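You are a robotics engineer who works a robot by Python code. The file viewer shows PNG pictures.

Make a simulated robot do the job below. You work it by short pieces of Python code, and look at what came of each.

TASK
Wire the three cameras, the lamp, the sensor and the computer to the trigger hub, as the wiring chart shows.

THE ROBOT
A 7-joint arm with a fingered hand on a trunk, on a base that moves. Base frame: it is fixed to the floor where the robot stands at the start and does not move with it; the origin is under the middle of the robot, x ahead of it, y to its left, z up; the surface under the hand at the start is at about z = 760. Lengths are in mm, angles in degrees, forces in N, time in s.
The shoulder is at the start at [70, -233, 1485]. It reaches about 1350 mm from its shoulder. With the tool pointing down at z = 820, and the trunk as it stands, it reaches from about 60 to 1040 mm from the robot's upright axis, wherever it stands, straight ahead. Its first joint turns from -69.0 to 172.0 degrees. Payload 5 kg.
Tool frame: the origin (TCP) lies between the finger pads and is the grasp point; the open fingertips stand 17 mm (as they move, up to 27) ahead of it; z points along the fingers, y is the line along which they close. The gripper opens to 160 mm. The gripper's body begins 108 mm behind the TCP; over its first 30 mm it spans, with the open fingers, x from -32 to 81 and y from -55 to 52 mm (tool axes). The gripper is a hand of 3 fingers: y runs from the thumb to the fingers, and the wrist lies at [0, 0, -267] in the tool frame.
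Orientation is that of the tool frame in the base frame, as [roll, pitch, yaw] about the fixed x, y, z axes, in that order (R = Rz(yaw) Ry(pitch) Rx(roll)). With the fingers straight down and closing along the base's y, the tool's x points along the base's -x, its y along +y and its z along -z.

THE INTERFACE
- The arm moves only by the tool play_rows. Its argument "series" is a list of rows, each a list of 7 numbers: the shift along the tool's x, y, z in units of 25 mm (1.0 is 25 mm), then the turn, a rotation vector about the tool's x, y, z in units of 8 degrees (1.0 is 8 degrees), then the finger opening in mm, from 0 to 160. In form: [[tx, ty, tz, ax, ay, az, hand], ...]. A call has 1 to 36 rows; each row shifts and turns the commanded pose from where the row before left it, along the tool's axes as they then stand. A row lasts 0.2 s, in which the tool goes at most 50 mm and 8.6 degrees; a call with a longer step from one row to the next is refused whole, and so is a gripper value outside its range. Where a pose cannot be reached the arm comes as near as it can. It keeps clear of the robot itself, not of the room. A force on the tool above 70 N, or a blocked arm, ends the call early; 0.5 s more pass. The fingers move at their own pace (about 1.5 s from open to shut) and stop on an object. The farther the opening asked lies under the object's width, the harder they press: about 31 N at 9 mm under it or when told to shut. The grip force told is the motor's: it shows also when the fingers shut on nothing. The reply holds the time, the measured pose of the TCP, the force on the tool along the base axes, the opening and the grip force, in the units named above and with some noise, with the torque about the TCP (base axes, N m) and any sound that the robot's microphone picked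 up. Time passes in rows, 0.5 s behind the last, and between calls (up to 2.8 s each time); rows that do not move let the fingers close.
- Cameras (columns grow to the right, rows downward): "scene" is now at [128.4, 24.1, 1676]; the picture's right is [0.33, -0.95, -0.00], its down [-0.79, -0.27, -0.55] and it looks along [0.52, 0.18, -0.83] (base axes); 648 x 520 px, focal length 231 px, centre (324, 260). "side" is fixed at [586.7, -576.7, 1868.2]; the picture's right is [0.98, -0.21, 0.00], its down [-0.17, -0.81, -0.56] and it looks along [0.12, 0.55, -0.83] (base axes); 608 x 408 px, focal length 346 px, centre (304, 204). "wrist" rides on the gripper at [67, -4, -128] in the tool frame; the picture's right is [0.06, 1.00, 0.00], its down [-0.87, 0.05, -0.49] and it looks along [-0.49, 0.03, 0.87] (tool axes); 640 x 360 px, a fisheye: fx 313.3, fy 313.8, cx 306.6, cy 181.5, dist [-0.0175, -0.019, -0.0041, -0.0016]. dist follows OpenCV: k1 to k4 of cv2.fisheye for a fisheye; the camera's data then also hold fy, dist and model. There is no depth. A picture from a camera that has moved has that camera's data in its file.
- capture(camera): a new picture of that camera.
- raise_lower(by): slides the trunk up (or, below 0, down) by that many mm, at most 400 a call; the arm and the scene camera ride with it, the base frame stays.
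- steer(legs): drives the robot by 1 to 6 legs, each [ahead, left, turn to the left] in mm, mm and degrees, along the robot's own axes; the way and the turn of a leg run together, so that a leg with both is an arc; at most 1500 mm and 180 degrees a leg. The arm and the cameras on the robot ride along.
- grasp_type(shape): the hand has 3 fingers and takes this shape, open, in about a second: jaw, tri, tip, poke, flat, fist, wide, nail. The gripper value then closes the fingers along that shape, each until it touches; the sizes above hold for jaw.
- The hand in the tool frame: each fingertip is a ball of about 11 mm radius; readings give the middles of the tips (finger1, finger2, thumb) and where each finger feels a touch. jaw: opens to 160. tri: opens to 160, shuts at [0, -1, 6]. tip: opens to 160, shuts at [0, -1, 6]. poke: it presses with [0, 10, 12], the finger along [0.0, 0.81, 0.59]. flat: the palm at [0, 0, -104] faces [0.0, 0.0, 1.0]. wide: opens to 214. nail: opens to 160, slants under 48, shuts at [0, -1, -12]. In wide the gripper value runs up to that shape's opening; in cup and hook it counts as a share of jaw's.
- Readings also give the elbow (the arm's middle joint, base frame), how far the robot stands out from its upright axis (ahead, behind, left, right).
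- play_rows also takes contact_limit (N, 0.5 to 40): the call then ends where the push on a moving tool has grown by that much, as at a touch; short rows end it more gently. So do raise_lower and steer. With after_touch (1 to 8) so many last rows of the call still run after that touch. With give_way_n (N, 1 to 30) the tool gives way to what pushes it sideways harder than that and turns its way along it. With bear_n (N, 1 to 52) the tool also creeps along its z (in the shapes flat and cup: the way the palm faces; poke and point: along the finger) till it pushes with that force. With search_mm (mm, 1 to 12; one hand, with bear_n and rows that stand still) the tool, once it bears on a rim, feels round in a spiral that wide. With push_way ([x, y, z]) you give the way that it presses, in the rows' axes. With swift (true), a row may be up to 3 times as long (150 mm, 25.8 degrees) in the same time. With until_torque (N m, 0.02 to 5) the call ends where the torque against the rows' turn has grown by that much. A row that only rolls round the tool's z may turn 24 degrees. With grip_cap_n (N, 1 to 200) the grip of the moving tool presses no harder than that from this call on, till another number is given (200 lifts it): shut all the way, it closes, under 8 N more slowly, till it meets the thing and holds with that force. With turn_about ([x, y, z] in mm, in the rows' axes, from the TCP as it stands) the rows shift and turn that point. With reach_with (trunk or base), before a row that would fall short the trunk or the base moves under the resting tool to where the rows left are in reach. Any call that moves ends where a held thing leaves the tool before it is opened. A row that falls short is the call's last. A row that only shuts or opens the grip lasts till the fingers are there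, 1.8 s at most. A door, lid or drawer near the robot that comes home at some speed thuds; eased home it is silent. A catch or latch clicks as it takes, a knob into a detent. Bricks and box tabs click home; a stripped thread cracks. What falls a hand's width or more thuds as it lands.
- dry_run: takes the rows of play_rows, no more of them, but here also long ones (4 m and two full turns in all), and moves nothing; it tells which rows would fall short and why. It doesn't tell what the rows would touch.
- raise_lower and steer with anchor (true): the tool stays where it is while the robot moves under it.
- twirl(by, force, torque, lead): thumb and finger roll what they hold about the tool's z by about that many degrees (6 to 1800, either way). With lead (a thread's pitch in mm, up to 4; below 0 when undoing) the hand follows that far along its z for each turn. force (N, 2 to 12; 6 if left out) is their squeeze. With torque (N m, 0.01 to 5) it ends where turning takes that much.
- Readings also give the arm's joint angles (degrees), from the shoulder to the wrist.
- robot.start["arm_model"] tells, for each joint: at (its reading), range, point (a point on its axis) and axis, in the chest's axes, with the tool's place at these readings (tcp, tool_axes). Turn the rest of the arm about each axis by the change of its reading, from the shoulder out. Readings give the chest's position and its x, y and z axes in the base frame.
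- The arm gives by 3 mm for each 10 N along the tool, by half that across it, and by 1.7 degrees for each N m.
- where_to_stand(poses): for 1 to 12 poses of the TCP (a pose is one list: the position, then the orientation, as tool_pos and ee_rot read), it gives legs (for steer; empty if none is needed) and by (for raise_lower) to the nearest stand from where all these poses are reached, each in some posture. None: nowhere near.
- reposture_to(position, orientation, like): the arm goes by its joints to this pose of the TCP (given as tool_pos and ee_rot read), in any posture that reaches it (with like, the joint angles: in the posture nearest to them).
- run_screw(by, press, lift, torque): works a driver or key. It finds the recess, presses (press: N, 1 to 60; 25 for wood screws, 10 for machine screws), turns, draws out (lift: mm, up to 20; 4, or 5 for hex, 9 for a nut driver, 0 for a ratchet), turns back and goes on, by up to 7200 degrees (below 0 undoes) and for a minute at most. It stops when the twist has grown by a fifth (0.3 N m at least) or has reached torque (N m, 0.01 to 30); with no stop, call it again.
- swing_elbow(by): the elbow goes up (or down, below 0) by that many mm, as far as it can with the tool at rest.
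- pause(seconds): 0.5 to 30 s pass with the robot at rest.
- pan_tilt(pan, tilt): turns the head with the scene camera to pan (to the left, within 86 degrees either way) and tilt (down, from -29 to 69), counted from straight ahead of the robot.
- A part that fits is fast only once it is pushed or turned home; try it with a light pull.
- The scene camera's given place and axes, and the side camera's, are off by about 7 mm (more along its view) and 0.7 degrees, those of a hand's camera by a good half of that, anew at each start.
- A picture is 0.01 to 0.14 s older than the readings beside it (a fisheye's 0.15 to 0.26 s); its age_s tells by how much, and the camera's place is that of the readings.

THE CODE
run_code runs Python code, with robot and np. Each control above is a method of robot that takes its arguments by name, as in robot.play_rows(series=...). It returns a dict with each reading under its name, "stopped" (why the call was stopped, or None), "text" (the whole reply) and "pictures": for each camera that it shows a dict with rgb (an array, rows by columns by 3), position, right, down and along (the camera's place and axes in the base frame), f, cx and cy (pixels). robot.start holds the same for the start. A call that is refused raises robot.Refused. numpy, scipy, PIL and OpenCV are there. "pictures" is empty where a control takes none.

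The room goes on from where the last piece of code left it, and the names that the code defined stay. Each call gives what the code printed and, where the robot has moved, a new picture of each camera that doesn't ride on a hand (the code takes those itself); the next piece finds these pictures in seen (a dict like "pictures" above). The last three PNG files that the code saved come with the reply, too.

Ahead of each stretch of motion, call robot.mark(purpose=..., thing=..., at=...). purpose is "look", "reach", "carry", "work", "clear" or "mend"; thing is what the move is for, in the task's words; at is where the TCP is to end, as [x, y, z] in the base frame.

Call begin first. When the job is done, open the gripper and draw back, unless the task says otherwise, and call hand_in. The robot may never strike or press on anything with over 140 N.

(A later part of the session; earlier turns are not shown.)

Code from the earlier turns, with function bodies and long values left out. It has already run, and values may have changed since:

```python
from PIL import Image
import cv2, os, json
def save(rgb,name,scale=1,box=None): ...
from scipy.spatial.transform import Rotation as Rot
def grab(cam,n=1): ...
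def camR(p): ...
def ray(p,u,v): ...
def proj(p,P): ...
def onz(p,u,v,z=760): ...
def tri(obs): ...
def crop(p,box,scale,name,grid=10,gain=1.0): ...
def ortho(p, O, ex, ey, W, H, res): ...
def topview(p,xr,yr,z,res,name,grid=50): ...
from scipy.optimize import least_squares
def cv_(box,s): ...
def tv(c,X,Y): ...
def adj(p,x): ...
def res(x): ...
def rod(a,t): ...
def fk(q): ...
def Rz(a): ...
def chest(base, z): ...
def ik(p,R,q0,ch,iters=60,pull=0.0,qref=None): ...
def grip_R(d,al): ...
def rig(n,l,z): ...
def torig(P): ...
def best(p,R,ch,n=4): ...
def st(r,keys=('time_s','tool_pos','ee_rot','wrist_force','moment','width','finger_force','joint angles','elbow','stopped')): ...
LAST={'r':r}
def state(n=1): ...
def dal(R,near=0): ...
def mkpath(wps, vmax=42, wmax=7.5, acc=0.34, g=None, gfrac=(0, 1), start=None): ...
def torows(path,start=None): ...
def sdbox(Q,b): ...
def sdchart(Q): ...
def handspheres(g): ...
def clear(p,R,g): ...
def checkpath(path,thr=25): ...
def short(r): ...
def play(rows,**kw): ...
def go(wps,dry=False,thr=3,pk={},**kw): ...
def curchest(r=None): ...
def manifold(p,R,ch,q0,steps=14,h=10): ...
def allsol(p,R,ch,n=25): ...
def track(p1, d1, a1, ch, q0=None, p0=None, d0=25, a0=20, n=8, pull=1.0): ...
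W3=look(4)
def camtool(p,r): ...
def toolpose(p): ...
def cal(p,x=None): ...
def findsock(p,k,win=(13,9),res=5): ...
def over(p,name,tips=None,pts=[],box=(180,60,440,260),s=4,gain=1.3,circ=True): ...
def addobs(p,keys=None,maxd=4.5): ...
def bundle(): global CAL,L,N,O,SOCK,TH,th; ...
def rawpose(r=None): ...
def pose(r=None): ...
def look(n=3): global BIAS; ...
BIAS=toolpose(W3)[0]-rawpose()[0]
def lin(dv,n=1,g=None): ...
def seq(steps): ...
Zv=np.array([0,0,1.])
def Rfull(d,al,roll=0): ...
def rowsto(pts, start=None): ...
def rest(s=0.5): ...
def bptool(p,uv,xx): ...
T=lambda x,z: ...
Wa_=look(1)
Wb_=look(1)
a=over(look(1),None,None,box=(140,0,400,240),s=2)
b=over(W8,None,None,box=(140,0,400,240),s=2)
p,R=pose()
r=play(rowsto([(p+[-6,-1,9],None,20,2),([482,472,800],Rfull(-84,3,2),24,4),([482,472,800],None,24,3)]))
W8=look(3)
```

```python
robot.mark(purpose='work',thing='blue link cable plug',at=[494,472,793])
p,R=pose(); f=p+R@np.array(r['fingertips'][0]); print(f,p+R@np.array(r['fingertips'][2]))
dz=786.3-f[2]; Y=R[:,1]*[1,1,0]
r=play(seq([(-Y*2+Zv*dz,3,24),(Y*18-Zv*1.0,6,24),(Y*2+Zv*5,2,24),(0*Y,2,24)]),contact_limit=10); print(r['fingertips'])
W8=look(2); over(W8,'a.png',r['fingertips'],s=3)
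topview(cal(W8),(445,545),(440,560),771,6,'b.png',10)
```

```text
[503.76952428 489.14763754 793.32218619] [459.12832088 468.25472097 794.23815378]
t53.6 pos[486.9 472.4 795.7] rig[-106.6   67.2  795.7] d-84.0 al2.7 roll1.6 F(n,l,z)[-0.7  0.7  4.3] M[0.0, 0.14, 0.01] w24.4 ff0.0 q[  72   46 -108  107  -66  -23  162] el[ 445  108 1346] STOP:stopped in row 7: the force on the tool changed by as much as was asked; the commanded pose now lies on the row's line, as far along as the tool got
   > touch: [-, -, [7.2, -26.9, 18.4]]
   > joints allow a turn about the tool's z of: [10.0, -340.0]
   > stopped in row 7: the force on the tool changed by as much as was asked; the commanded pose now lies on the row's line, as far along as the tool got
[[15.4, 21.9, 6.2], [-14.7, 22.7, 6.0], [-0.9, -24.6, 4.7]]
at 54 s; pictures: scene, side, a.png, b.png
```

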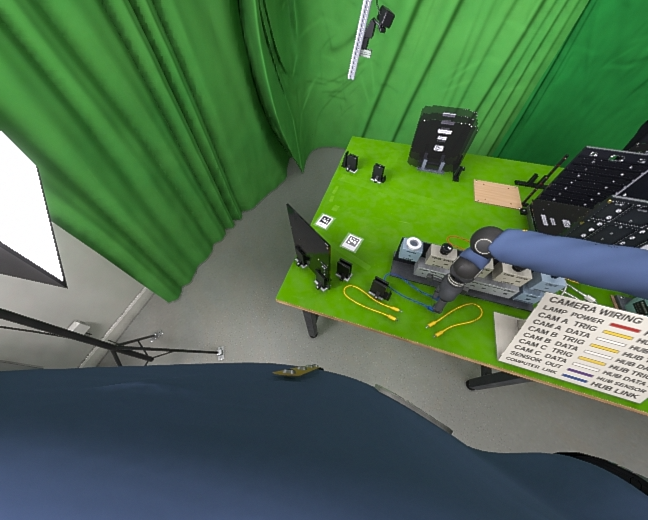

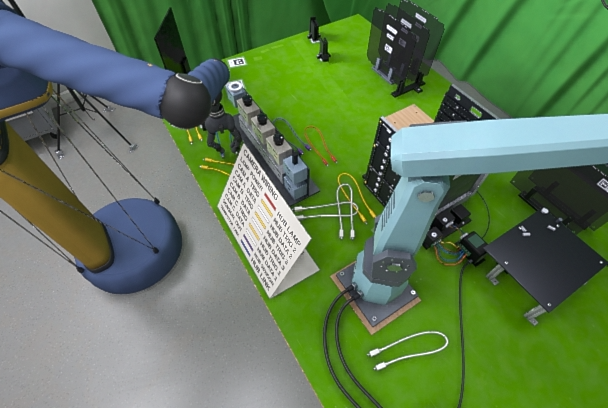

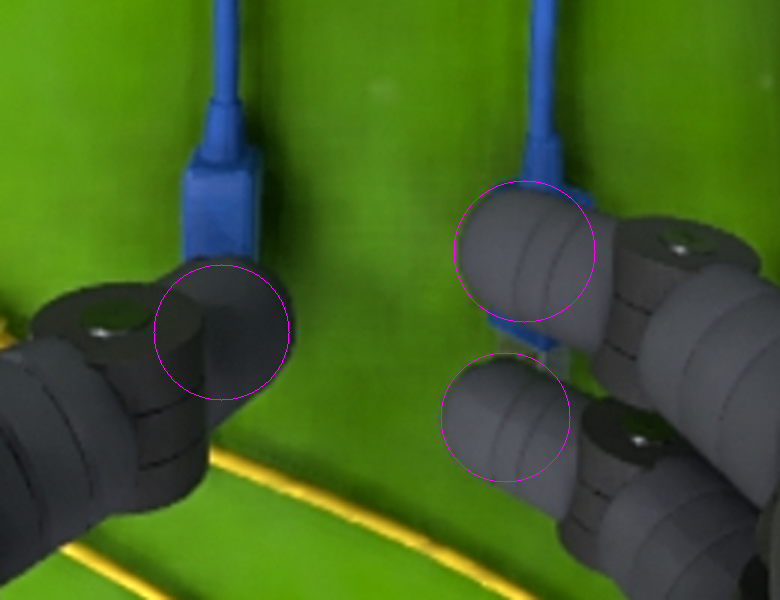

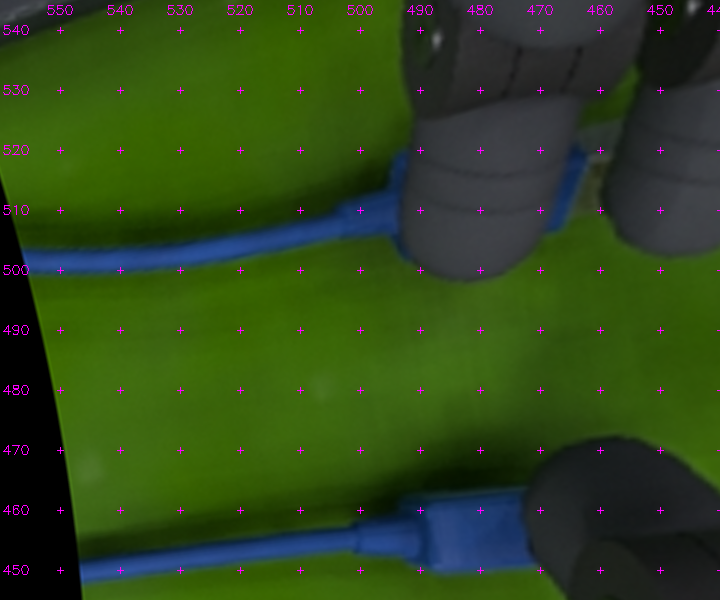

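```python
p,R=pose(); R2=Rfull(-84,3,-4); Y=R2[:,1]*[1,1,0]
f0=p+R@np.array([15.4,22.2,6.1]); o=R2@np.array([15.4,22.2,6.1]); print(f0)
f0[2]=787.0
r=play(rowsto([(f0-o,R2,24,2),(f0-o+Y*14-Zv*0.8,R2,24,5),(f0-o+Y*16+Zv*6,R2,24,2),(f0-o+Y*16+Zv*6,R2,24,2)]),contact_limit=10)
W8=look(2); over(W8,'a.png',r['fingertips'],s=3)
topview(cal(W8),(445,545),(440,560),771,6,'b.png',10)
```

```text
[505.1457251  490.10237704 789.9449511 ]
t55.9 pos[499.4 474.8 798.4] rig[-94.1  65.2 798.4] d-84.1 al2.9 roll-3.6 F(n,l,z)[ 1.  -0.1  0.9] M[0.01, 0.0, -0.01] w24.0 ff0.1 q[  72   45 -106  102  -68  -16  159] el[ 452  123 1347] 
   > mean force: [-0.06, -0.19, 0.13]
   > joints allow a turn about the tool's z of: [10.0, -340.0]
at 56 s; pictures: scene, side, a.png, b.png
```

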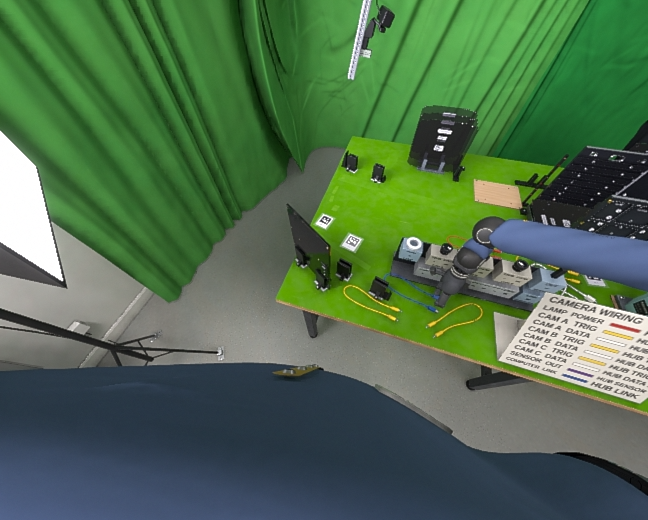

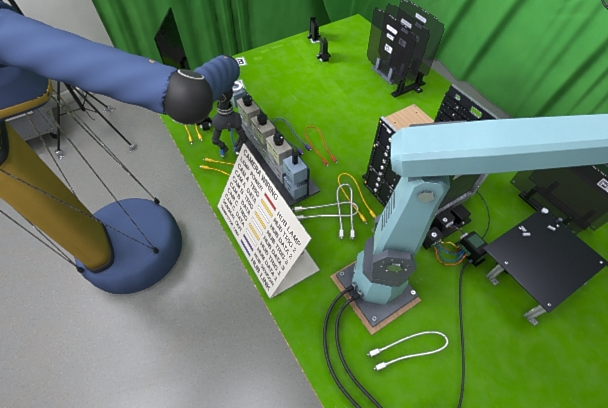

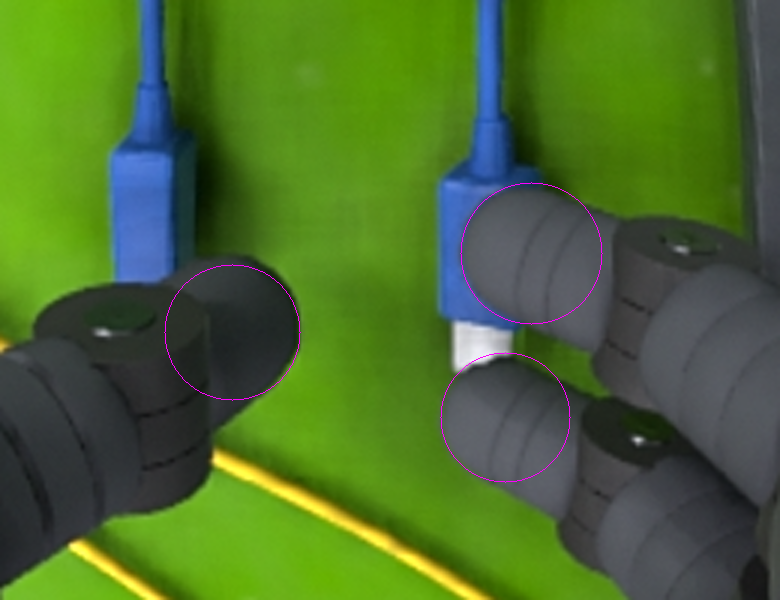

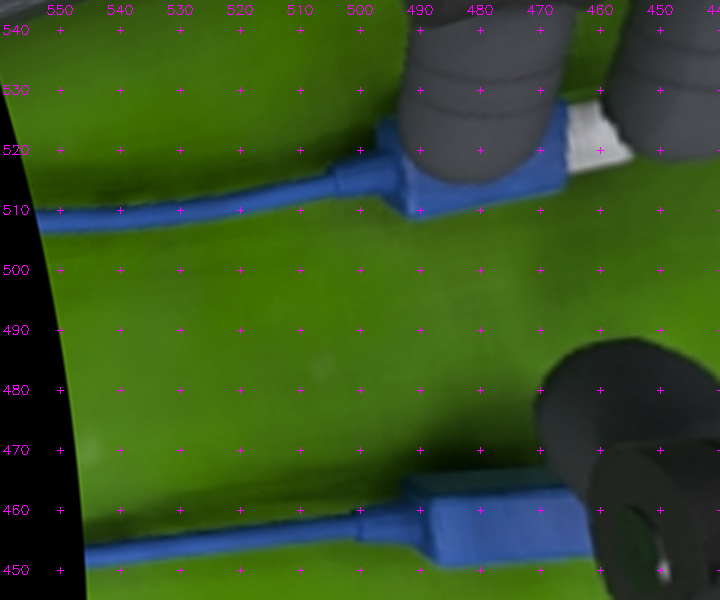

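```python
def handspheres(g):
    h=g/2+10.5; S=[]; k=0.5*g/2
    for x in(-15,15): S+=[(x,h-1,6,10.5),(x,h+16,-12,12),(x,(h+16+48+k)/2,-31,12),(x,48+k,-50,13.5),(x*1.1,44+k/2,-75,14),(x*1.1,40,-100,16)]
    S+=[(0,-h-1,5,12),(0,-h-14,-18,13),(0,-(h+14+54+k)/2,-35,14),(0,-54-k,-53,16),(0,-48-k/2,-78,16),(0,-40,-100,17)]
    S+=[(0,y,z,34) for y in(-23,0,23) for z in(-135,-150)]
    S+=[(0,0,-175,35),(0,0,-195,33),(0,0,-215,36),(0,0,-240,37),(0,0,-267,38),(0,0,-300,40)]
    S+=[(64,y,-124,19) for y in(-12,-4,4)]+[(45,-4,-130,18)]
    return np.array(S,float)
TZ=759.0
# plug frame: origin at the body's front middle, X toward the tip, Y left, Z up (flat)
PL={'blue':dict(w=15.4,h=11.7,L=27.5,tw=11.7,th=8,tl=13,rl=10,rr=3.3,round=False),'yellow':dict(w=12,h=12,L=27,tw=3.5,th=3.5,tl=13,rl=9,rr=3,round=True)}
def prism(x0,x1,w,h,rnd):
    c=[(w/2*np.cos(a),h/2*np.sin(a)) for a in np.linspace(0,2*np.pi,20,endpoint=False)] if rnd else [(w/2,h/2),(-w/2,h/2),(-w/2,-h/2),(w/2,-h/2)]
    return np.array([(x,y,z) for x in(x0,x1) for y,z in c])
def parts(k):
    m=PL[k]; return prism(-m['L'],0,m['w'],m['h'],m['round']),prism(-m['L']-m['rl'],-m['L'],2*m['rr'],2*m['rr'],True),prism(0,m['tl'],m['tw'],m['th'],m['round'])
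def wire(k,P,R):
    out=[]
    for V in parts(k):
        n=len(V)//2; W=V@R.T+P; out+=[np.r_[W[:n],W[:1]],np.r_[W[n:],W[n:n+1]]]+[W[[i,i+n]] for i in range(0,n,max(1,n//4))]
    return out
def Rplug(d,pitch=0,roll=0): return Rot.from_euler('ZYX',[d,pitch,roll],degrees=True).as_matrix()
def colormask(rgb,k):
    r,g,b=[rgb[...,i].astype(float) for i in range(3)]; s=r+g+b+12
    sg=lambda v,w:np.clip(0.5+v/w,0,1)
    if k=='blue': m=sg((b-r)/s-0.13,0.16)
    elif k=='yellow': m=sg((r-b)/s-0.2,0.2)*sg((r-0.86*g)/s,0.12)
    elif k=='red': m=sg((r-g)/s-0.14,0.2)
    elif k=='purple': m=sg((b+r-2*g)/s-0.12,0.2)
    else: m=sg(np.minimum(r,b)/(g+4)-0.68,0.3)*sg(s/3-100,30)
    mx=rgb.max(2);mn=rgb.min(2)
    fing=((mx-mn)<0.2*mx+5)&(mx<108)
    fing=cv2.morphologyEx(fing.astype(np.uint8),cv2.MORPH_OPEN,np.ones((5,5)))
    return m,1-cv2.dilate(fing,np.ones((5,5))).astype(float)
def hullsd(uv,G):
    H=cv2.convexHull(uv.astype(np.float32),returnPoints=False)[:,0]; H=uv[H]; E=np.roll(H,-1,0)-H; n=np.c_[E[:,1],-E[:,0]]; n/=np.linalg.norm(n,axis=1)[:,None]+1e-9
    if ((H.mean(0)-H[0])@n[0])>0: n=-n
    return (G@n.T-(H*n).sum(1)).max(1)
def fitplug(p,k,f,x0,sig,soft=(8,3,1.5),pad=14):
    # f(x)->(P,R); returns x
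    q=cal(p); m,vis=colormask(p['rgb'],k); x=np.array(x0,float); sig=np.array(sig,float)
    for s in soft:
        P,R=f(x); uv=proj(q,np.vstack(parts(k)[:2])@R.T+P); lo=np.maximum(uv.min(0)-pad,0).astype(int); hi=np.minimum(uv.max(0)+pad,[639,359]).astype(int)
        G=np.stack(np.meshgrid(np.arange(lo[0],hi[0]),np.arange(lo[1],hi[1])),-1).reshape(-1,2)
        mm=cv2.GaussianBlur(m,(0,0),s/4) if s>2 else m; M=mm[G[:,1],G[:,0]]; V=vis[G[:,1],G[:,0]]
        b,rl,tp=[hullsd(proj(q,U@R.T+P),G) for U in parts(k)]
        near=(np.minimum(b,rl)<max(s*1.5,5)); end=hullsd(proj(q,prism(-PL[k]['L']-PL[k]['rl']-15,-PL[k]['L']-PL[k]['rl']+2,9,9,True)@R.T+P),G)>0
        ok=near&end&(V>0)&((tp>2)|(b<-1)|(k!='white')); G=G[ok];M=M[ok]
        def res(y):
            P,R=f(y); d=np.minimum(*[hullsd(proj(q,U@R.T+P),G) for U in parts(k)[:2]])
            return np.r_[np.clip(0.5-d/s,0,1)-M,(y-x0)/sig*0.7]
        so=least_squares(res,x,diff_step=None,x_scale=np.minimum(sig,3),jac=lambda y:np.array([(res(y+e*0.05)-res(y-e*0.05))/0.1 for e in np.eye(len(y))]).T,max_nfev=25); x=so.x
    return x,np.sqrt(np.mean(so.fun**2))
def showplug(p,k,P,R,name='a.png',extra=[],s=5,half=(60,55),gain=1.4):
    u=proj(cal(p),P-R[:,0]*8); x0=int(np.clip(u[0]-half[0],0,640-2*half[0])); y0=int(np.clip(u[1]-half[1],0,360-2*half[1])); box=(x0,y0,x0+2*half[0],y0+2*half[1])
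    im=np.hstack([over(p,None,None,[],box,s,gain),over(p,None,None,wire(k,P,R)+extra,box,s,gain)])
    if name: Image.fromarray(im).save(name)
    return im
def ontable(p,k,xy,d,roll=0,free=False,name='a.png'):
    m=PL[k]
    def f(x):
        ro=x[3] if free else roll; a=np.radians(ro); hz=m['h']/2 if m['round'] else (m['h']*abs(np.cos(a))+m['w']*abs(np.sin(a)))/2
        R=Rplug(x[2],0,ro); return np.array([x[0],x[1],TZ+hz])+R[:,0]*m['L']/2,R
    x,e=fitplug(p,k,f,[*xy,d]+([roll] if free else []),[15,15,20]+([30] if free else []))
    P,R=f(x); print(k,'mid',x.round(1),'front',P.round(1),'rms',round(e,3)); showplug(p,k,P,R,name); return P,x[2]
robot.mark(purpose='reach',thing='blue link cable plug',at=[516,489,778])
r=go([([516,489,797],-79,5)],g=28,thr=0); r=play(lin([0,0,0],2))
W10=look(3); Pp,dp=ontable(W10,'blue',(518.5,479),-79,free=True)
print(clear(np.array([516,489,778]),grip_R(-79,5),28)['rig'])
```

```text
near: {'rig': (3, 2)}
t56.9 pos[517.5 487.4 796.9] rig[-72.7  70.9 796.9] d-79.0 al5.3 roll-0.0 F(n,l,z)[0.5 0.2 0. ] M[-0.01, -0.01, -0.01] w28.2 ff0.0 q[  73   43 -107  101  -69  -20  157] el[ 461  142 1344] 
   > joints allow a turn about the tool's z of: [20.0, -340.0]
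t57.8 pos[517.3 487.5 797.1] rig[-72.9  71.1 797.1] d-79.0 al5.3 roll-0.0 F(n,l,z)[ 0.1  0.6 -0.4] M[0.02, -0.02, -0.03] w28.2 ff0.0 q[  73   43 -107  101  -69  -20  157] el[ 461  142 1344] 
   > mean force: [0.15, -0.04, 0.2]
   > joints allow a turn about the tool's z of: [20.0, -340.0]
blue mid [508.2 476.6 -81.9   2.1] front [510.1 463.  765.1] rms 0.258
2.7701648899781333
at 58 s; pictures: scene, side, a.png
```

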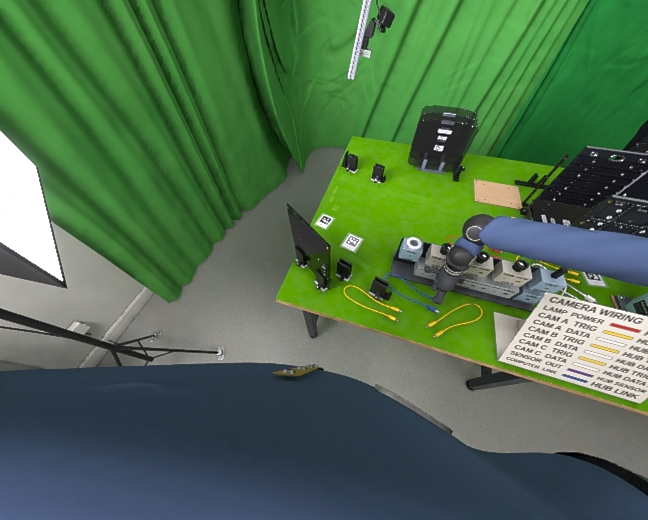

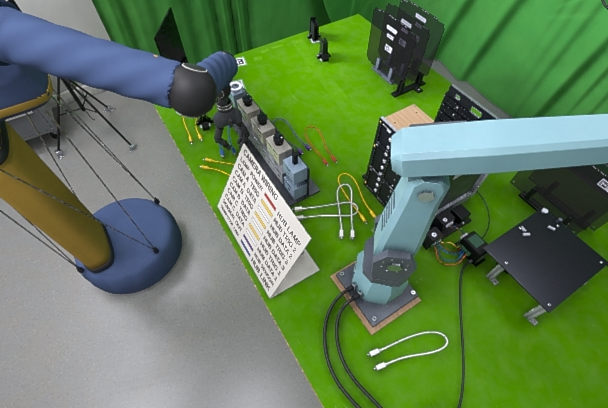

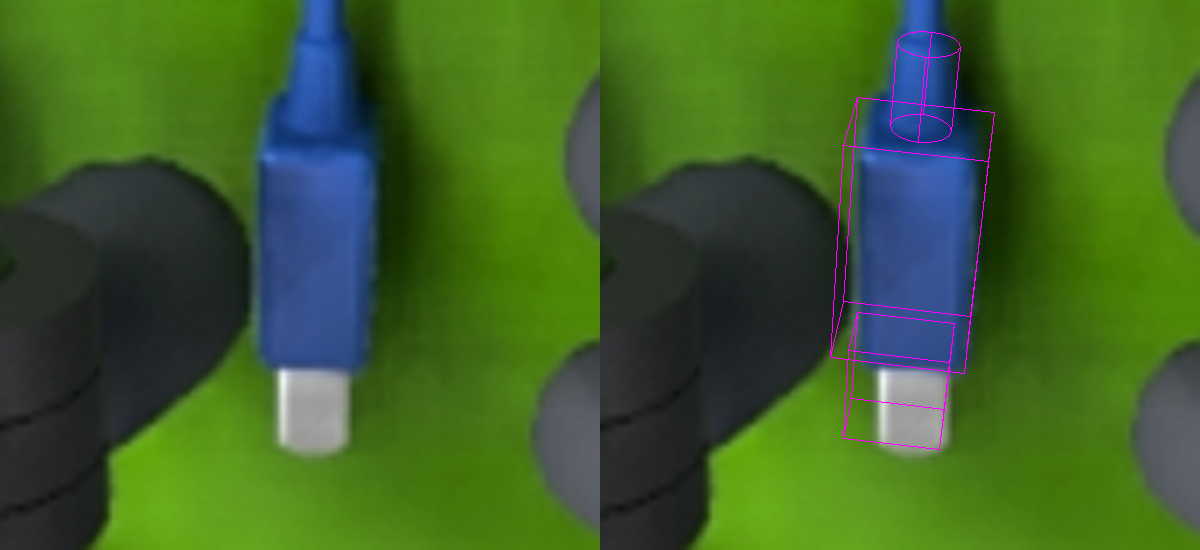

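```python
PA,dA=ontable(W10,'blue',(508,477),-82,roll=90,name='a.png')
PB,dB=ontable(W3,'blue',(458.7,476.5),-86,roll=90,name='b.png')
PB,dB=ontable(W8,'blue',(458.7,476.5),-86,roll=90,name='c.png')
go([([455,485,795],dB,3),([425,485,790],dB,3),([444,486,778],dB,5)],dry=True)
```

```text
blue mid [508.9 478.8 -77.5] front [511.8 465.4 766.7] rms 0.135
blue mid [457.  475.8 -86.3] front [457.9 462.  766.7] rms 0.091
blue mid [458.1 474.8 -85.8] front [459.1 461.1 766.7] rms 0.104
near: {'rig': (14, 0)}
5 rows (not run)
every row is in reach
fingertips at the last pose, as now bent (base frame): [[467.0, 503.0, 770.0], [469.0, 473.0, 773.0], [418.0, 484.0, 773.0]]
at 58 s; pictures: scene, side, a.png, b.png, c.png
```

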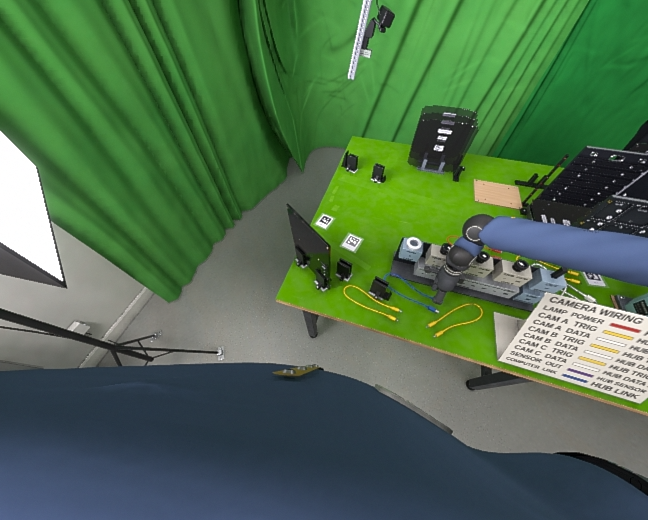

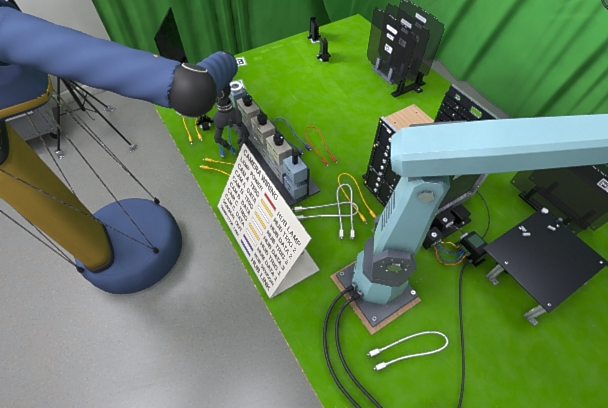

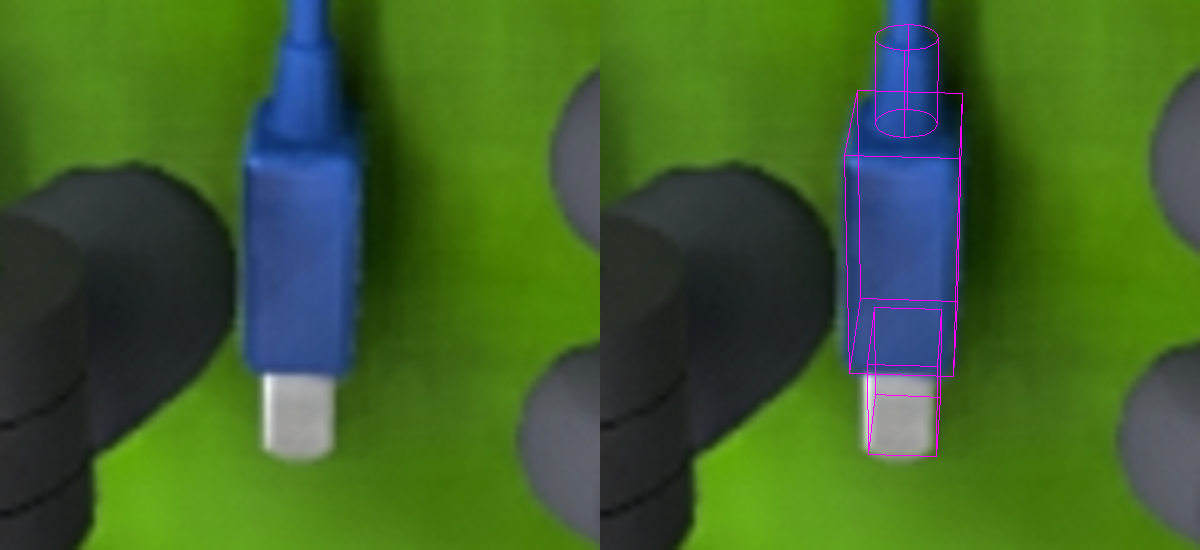

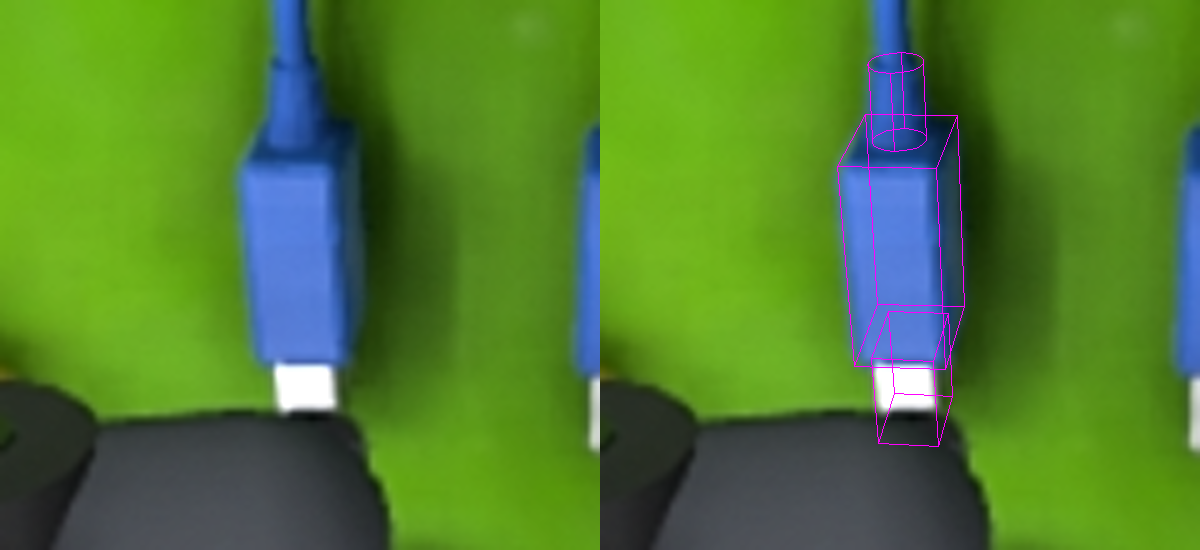

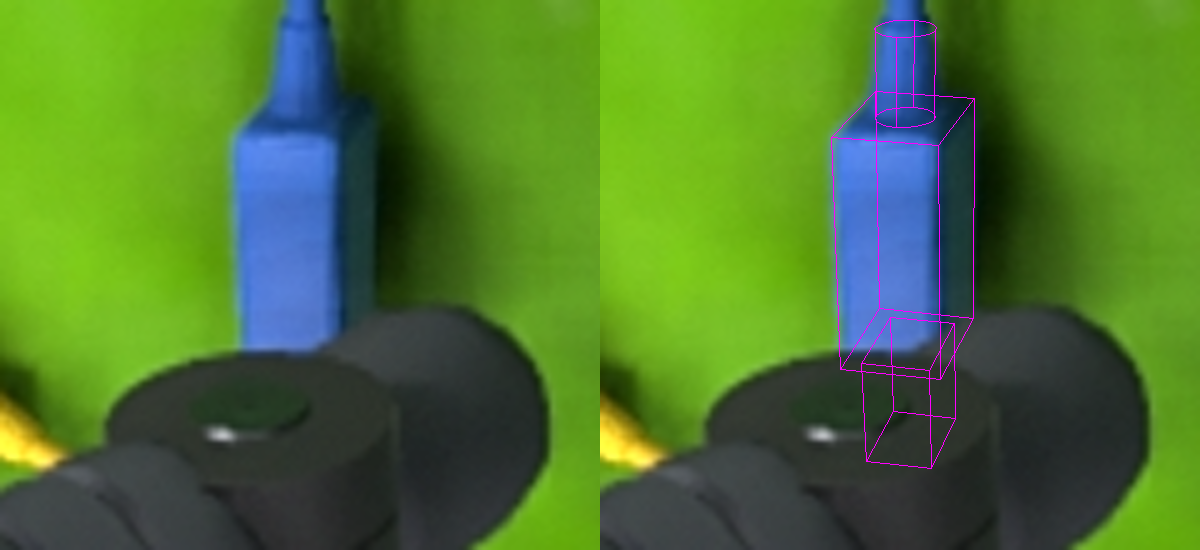

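```python
robot.mark(purpose='work',thing='blue link cable plug',at=[420,487,788])
PB=np.array([458.7,461.5,766.7]); dB=-86.
Rr=Rfull(dB,3); Y=Rr[:,1]; D=Rplug(dB)[:,0]; f2=Rr@np.array([-15,24.2,6.0])
piv=PB*[1,1,0]-D*15-Y*5.85+Zv*TZ
T=lambda u,z:piv-Y*u+Zv*z-f2
r=go([(T(-27,33),dB,3),(T(-25,19),dB,3)],g=28,thr=0)
p,R=pose(); print(T(-25,19)-p)
r=play(rowsto([(T(u,z),Rr,28,n) for u,z,n in[(-22.4,17.5,1),(-15.3,21,2),(-9.3,24,2),(-3,25.5,2),(3,25.5,2),(7,25,1),(8.5,23.5,1)]]),contact_limit=12)
a=over(look(1),None,None,box=(260,80,460,260),s=3)
r=play(lin([0,0,0],8),bear_n=3)
W8=look(2); b=over(W8,None,None,box=(260,80,460,260),s=3); Image.fromarray(np.hstack([a,b])).save('a.png')
```

```text
near: {'rig': (14, 0)}
t59.1 pos[452.4 491.6 781.7] rig[-132.5   97.   781.7] d-85.8 al3.0 roll0.2 F(n,l,z)[-0.2 -0.   0.3] M[0.0, 0.02, 0.0] w28.2 ff0.0 q[  70   44 -108  108  -67  -24  167] el[ 450  127 1330] 
   > joints allow a turn about the tool's z of: [10.0, -350.0]
[-0.8297405  -0.22093308  1.47735256]
t61.5 pos[418.4 489.6 790.2] rig[-165.2  106.8  790.2] d-86.4 al3.0 roll0.2 F(n,l,z)[ 2.3 -1.7  5.4] M[-0.09, -0.16, 0.01] w29.0 ff0.0 q[  70   45 -108  112  -68  -26  171] el[ 449  120 1324] 
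   > touch: [-, [-13.9, 22.1, 15.3], -]
   > joints allow a turn about the tool's z of: [0.0, -350.0]
t63.3 pos[418.7 489.8 790.2] rig[-164.8  106.8  790.2] d-86.3 al3.1 roll0.1 F(n,l,z)[ 0.9 -0.1  1.3] M[-0.01, -0.06, 0.04] w27.5 ff0.1 q[  70   45 -108  112  -68  -26  171] el[ 448  117 1328] 
   > mean force: [1.31, -0.06, 4.01]
   > touch: [-, [-13.9, 19.1, 15.6], -]
   > joints allow a turn about the tool's z of: [0.0, -350.0]
at 63 s; pictures: scene, side, a.png
```

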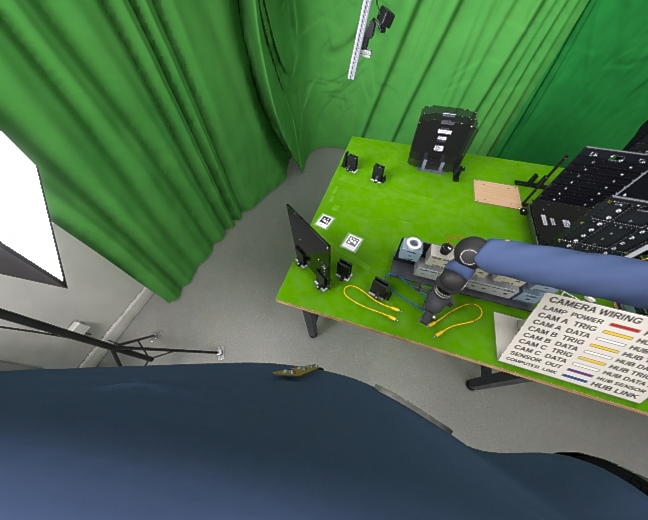

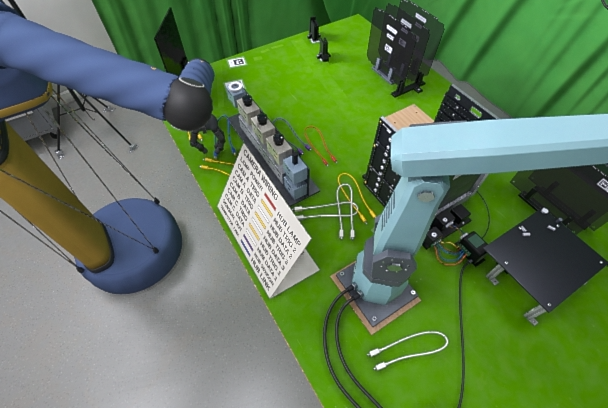

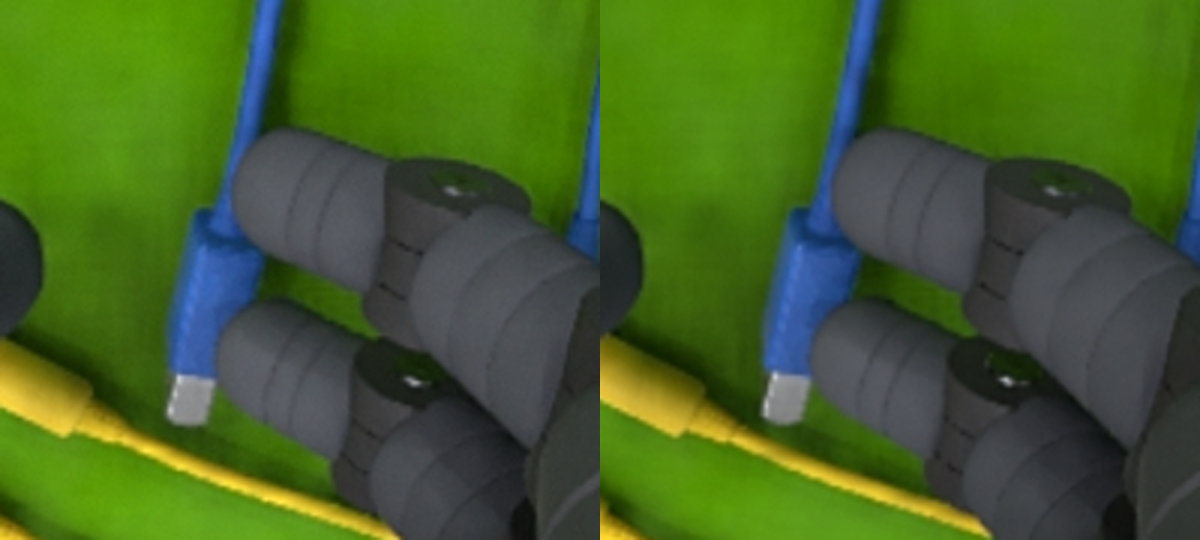

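```python
t,R=W8['tool']
for ro in (30,-30,0):
    Pp,dp=ontable(W8,'blue',(432,478),-92,roll=ro,free=True,name={30:'a.png',-30:'b.png',0:None}[ro])
print(t+R@np.array(LAST['r']['fingertips'][1]), t+R@np.array([-13.9,19.1,15.6]))
```

```text
blue mid [433.3 473.5 -89.1  11.9] front [433.5 459.8 766.3] rms 0.149
blue mid [433.3 473.5 -89.1  11.9] front [433.6 459.8 766.3] rms 0.15
blue mid [433.3 473.5 -89.1  11.9] front [433.5 459.8 766.3] rms 0.148
[441.96549827 475.21430239 786.23616796] [436.87060116 474.84932134 775.72813236]
at 63 s; pictures: a.png, b.png
```

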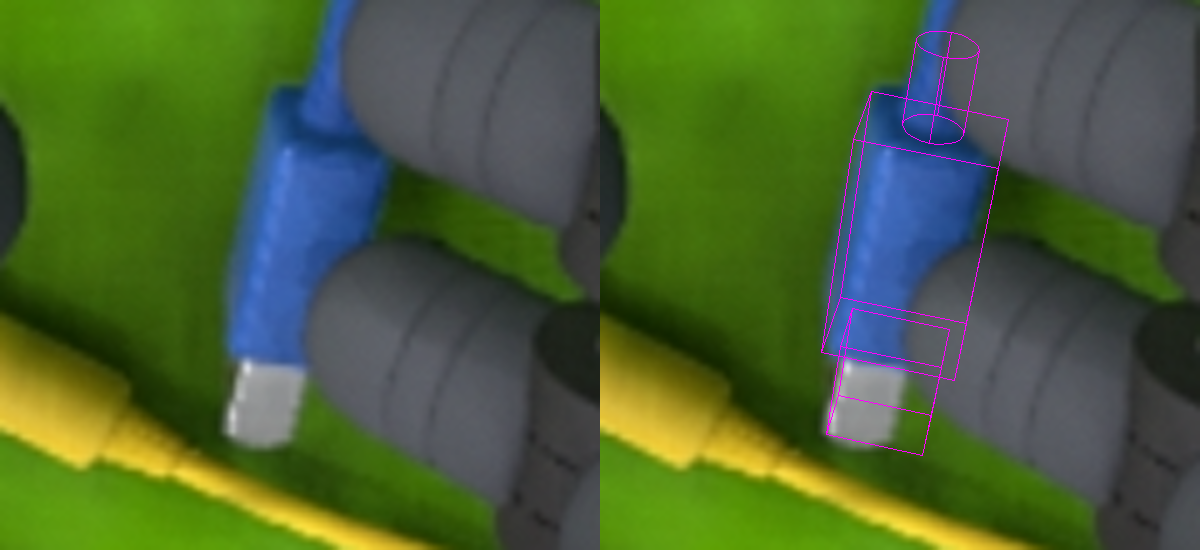

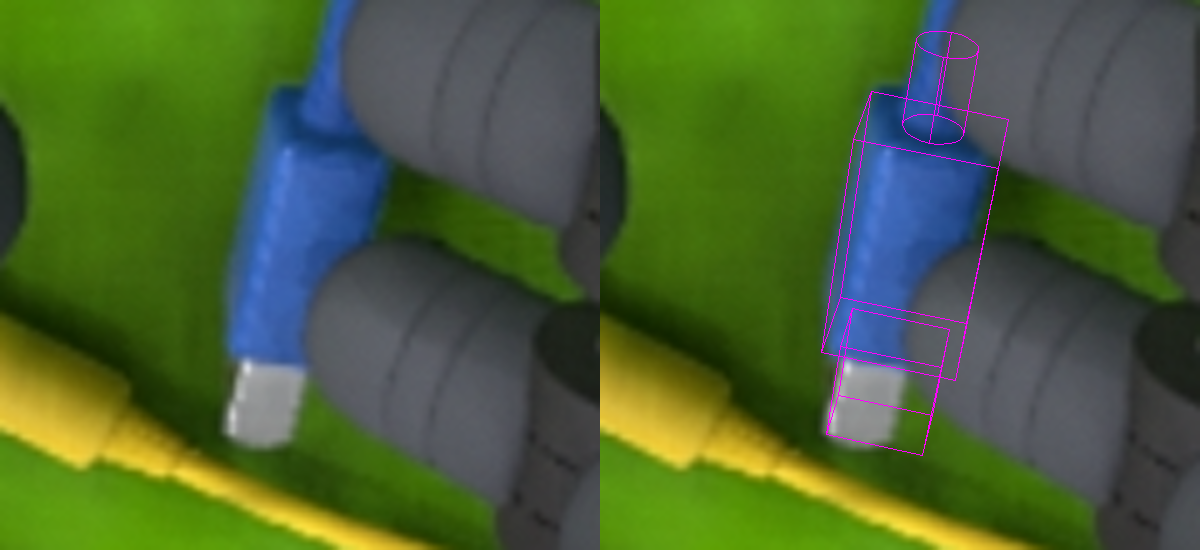

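```python
PB,dB=ontable(W8,'blue',(431,475),-90,roll=90,name=None)
robot.mark(purpose='mend',thing='blue link cable plug',at=[382,487,785])
Rr=Rfull(-82,3); D=Rplug(dB)[:,0]; Y=Rplug(dB)[:,1]; f2=Rr@np.array([-15,15.5,6.0])
piv=PB*[1,1,0]-D*14-Y*5.85+Zv*TZ
T=lambda u,z:piv-Y*u+Zv*z-f2
p,R=pose()
rows=rowsto([(p+Zv*3,None,28,1),(T(-4,29.5),Rr,10,3),(T(-4,28),Rr,10,3)])
print(robot.dry_run(series=rowsto([(T(-4,28),Rr,10,3),(T(22,20),Rr,10,3)]))['text'])
r=play(rows)
W8=look(2); t,R=W8['tool']; f=t+R@np.array(r['fingertips'][1]); print('ball u,z',(piv-f)@Y,f[2]-TZ)
over(W8,'a.png',r['fingertips'],s=3)
```

```text
blue mid [432.  475.  -93.4] front [431.2 461.2 766.7] rms 0.085
every row is in reach
fingertips at the last pose, as now bent (base frame): [[409.0, 509.0, 777.0], [412.0, 479.0, 778.0], [362.0, 487.0, 779.0]]
t65.3 pos[412.1 488.2 790.9] rig[-171.5  107.5  790.9] d-82.1 al2.8 roll0.1 F(n,l,z)[0.2 0.5 5.1] M[0.0, -0.07, 0.02] w9.4 ff0.0 q[  70   45 -108  113  -68  -26  167] el[ 449  119 1326] 
   > touch: [-, [-8.1, 11.9, 17.1], -]
   > joints allow a turn about the tool's z of: [0.0, -350.0]
ball u,z -0.7237683053180028 30.16155511451052
at 65 s; pictures: scene, side, a.png
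```

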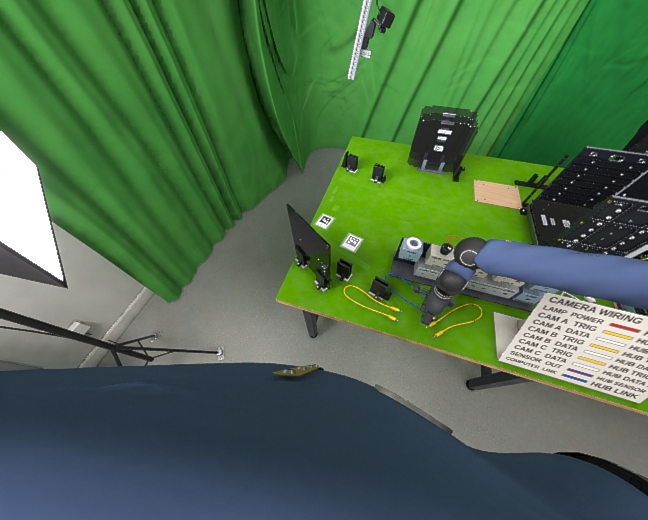

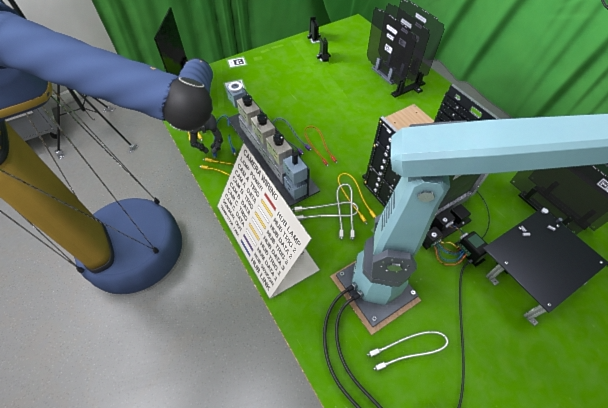

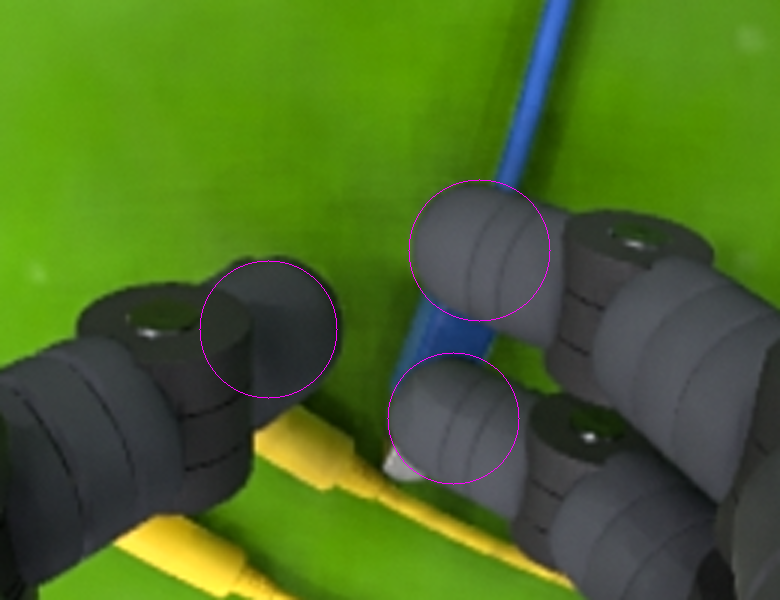

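```python
robot.mark(purpose='reach',thing='blue link cable plug',at=[433,484,778])
p,R=pose()
r=play(rowsto([(p+Zv*5,None,14,2),([432,484,796],Rfull(-86,4),28,3),([432,484,796],None,28,3)]))
W8=look(2); print(BIAS.round(1),r['fingertips']); PB,dB=ontable(W8,'blue',(431,475),-92,roll=90)
```

```text
t67.1 pos[429.8 484.5 795. ] rig[-156.2   98.1  795. ] d-85.9 al4.0 roll-0.5 F(n,l,z)[-0.5  0.2  0. ] M[0.0, -0.03, -0.02] w26.7 ff0.0 q[  70   45 -107  110  -70  -24  170] el[ 451  122 1332] 
   > mean force: [0.41, 0.02, 0.29]
   > joints allow a turn about the tool's z of: [0.0, -350.0]
[ 0.3 -2.6  0.2] [[15.1, 23.8, 6.7], [-14.3, 25.3, 7.1], [-0.1, -25.8, 4.8]]
blue mid [427.5 475.1 -95. ] front [426.3 461.4 766.7] rms 0.12
at 67 s; pictures: scene, side, a.png
```

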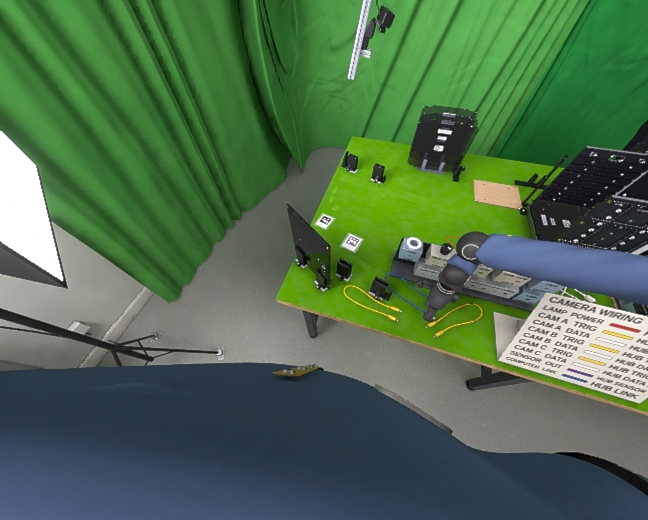

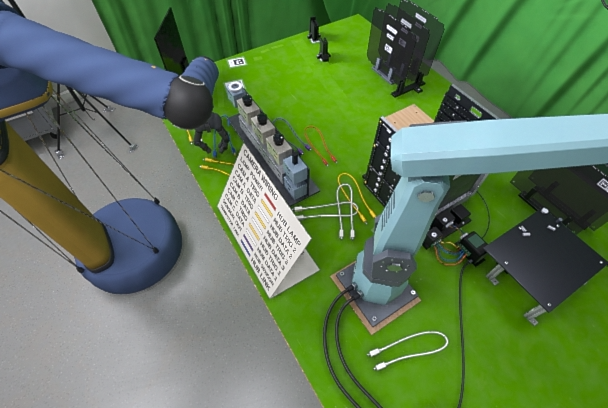

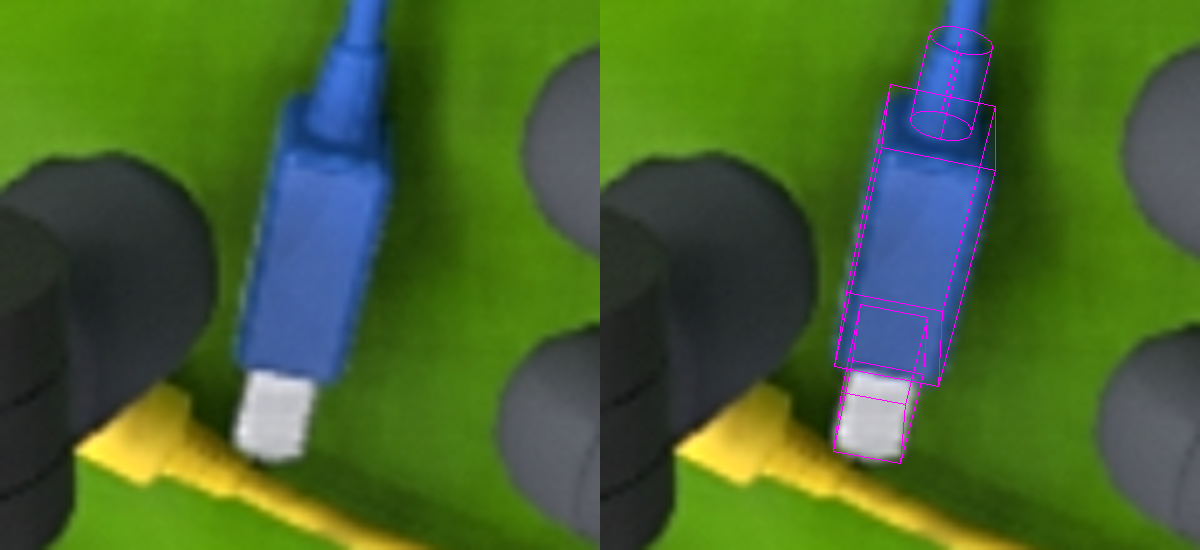

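```python
Rr=Rfull(-87,4); g0=PB-Rplug(dB)[:,0]*22; tg=np.array([g0[0],g0[1],777.])-Rr@np.array([0,-1.2,5.5])*[1,1,0]
r=play(rowsto([(tg+Zv*6,Rr,26,3),(tg-Zv*3,Rr,26,6)]),contact_limit=3)
W8=look(1); print(BIAS.round(1),W8['tool'][0].round(1))
r=play(lin([0,0,0.5],1,0),grip_cap_n=20); print(r['fingertips'])
r=rest(); print(r['fingertips'])
W11=look(2); over(W11,'a.png',None,box=(220,80,400,240),s=4,gain=1.6)
```

```text
t69.2 pos[430.8 481.8 781.1] rig[-156.2   95.2  781.1] d-86.8 al4.0 roll0.2 F(n,l,z)[0.1 0.1 0.9] M[-0.01, -0.06, 0.01] w26.7 ff0.1 q[  69   44 -107  109  -68  -26  170] el[ 451  126 1320] STOP:stopped in row 8: the force on the tool changed by as much as was asked; the commanded pose now lies on the row's line, as far along as the tool got
   > touch: [[20.3, 21.6, 18.2], -, -]
   > joints allow a turn about the tool's z of: [0.0, -350.0]
   > stopped in row 8: the force on the tool changed by as much as was asked; the commanded pose now lies on the row's line, as far along as the tool got
[ 0.8  0.3 -1.5] [431.3 484.7 779.4]
t70.5 pos[431.3 485.8 778.7] rig[-154.3   98.8  778.7] d-86.8 al4.1 roll0.1 F(n,l,z)[-0.5 -0.1  0.2] M[-0.01, 0.01, -0.02] w3.8 ff20.1 q[  69   44 -107  110  -69  -26  170] el[ 451  126 1320] 
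   > touch: [[15.3, 4.6, 9.2], [-14.0, 6.7, 5.5], [-1.0, -5.1, 6.2]]
   > joints allow a turn about the tool's z of: [0.0, -350.0]
[[14.5, 12.3, 6.0], [-15.7, 13.9, 6.6], [-0.2, -13.7, 5.4]]
t71.4 pos[431.3 485.9 778.9] rig[-154.2   98.9  778.9] d-86.8 al4.1 roll0.1 F(n,l,z)[ 0.2 -0.4  0.5] M[0.0, -0.03, -0.01] w4.0 ff19.7 q[  69   44 -107  110  -69  -26  170] el[ 451  126 1320] 
   > mean force: [0.5, -0.16, -0.16]
   > touch: [[14.3, 4.7, 9.4], [-13.9, 6.1, 5.3], [-1.1, -5.1, 6.0]]
[[14.5, 12.3, 6.0], [-15.7, 13.9, 6.6], [-0.2, -13.7, 5.4]]
at 73 s; pictures: scene, side, a.png
```

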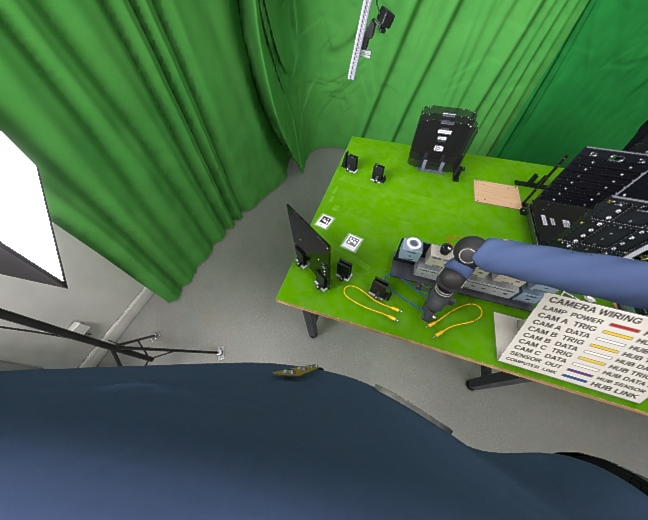

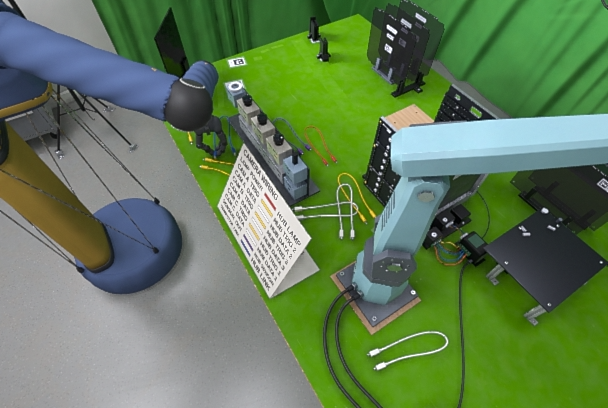

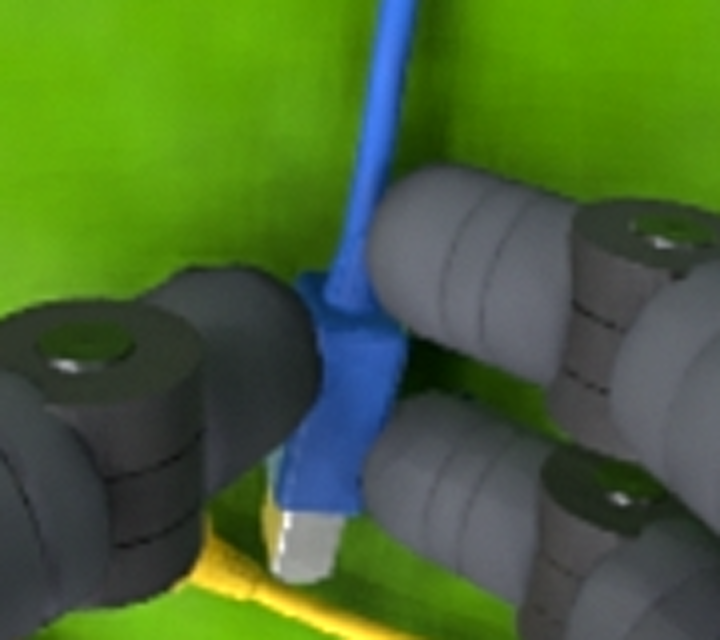

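```python
robot.mark(purpose='work',thing='blue link cable',at=[445,530,985])
wp=[([433,490,820],-82,4,8),([445,530,985],10,4,48)]
go(wp,dry=True)
r=go(wp)
r=rest(1.5)
W12=look(2); over(W12,'a.png',None,box=(0,0,640,360),s=2,gain=1.2)
s=grab('scene',3); crop(s,(350,220,490,340),6,'b.png',0,1.1)
s=grab('side',3); crop(s,(160,70,270,190),6,'c.png',0,1.1)
```

```text
17 rows (not run)
every row is in reach
fingertips at the last pose, as now bent (base frame): [[429.0, 542.0, 989.0], [458.0, 548.0, 991.0], [447.0, 526.0, 971.0]]
t77.3 pos[443.7 523.7 972.9] rig[-129.8  130.2  972.9] d-18.7 al5.5 roll44.6 F(n,l,z)[ 0.2 -0.4 -1.1] M[0.03, 0.01, 0.01] w0.0 ff20.1 q[  67   73 -105  131  -14  -24   68] el[ 301 -101 1398] STOP:stopped in row 14: the held thing left the tool; the commanded pose is now the measured one
   > joints allow a turn about the tool's z of: [100.0, -240.0]
   > stopped in row 14: the held thing left the tool; the commanded pose is now the measured one
t78.8 pos[443.9 523.7 972.5] rig[-129.6  130.1  972.5] d-18.8 al5.3 roll44.6 F(n,l,z)[ 0.1 -0.8  0.2] M[0.01, 0.06, -0.05] w0.0 ff20.2 q[  67   73 -105  131  -14  -24   68] el[ 301 -101 1398] 
   > mean force: [0.06, -0.02, 0.1]
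at 79 s; pictures: scene, side, a.png, b.png, c.png
```

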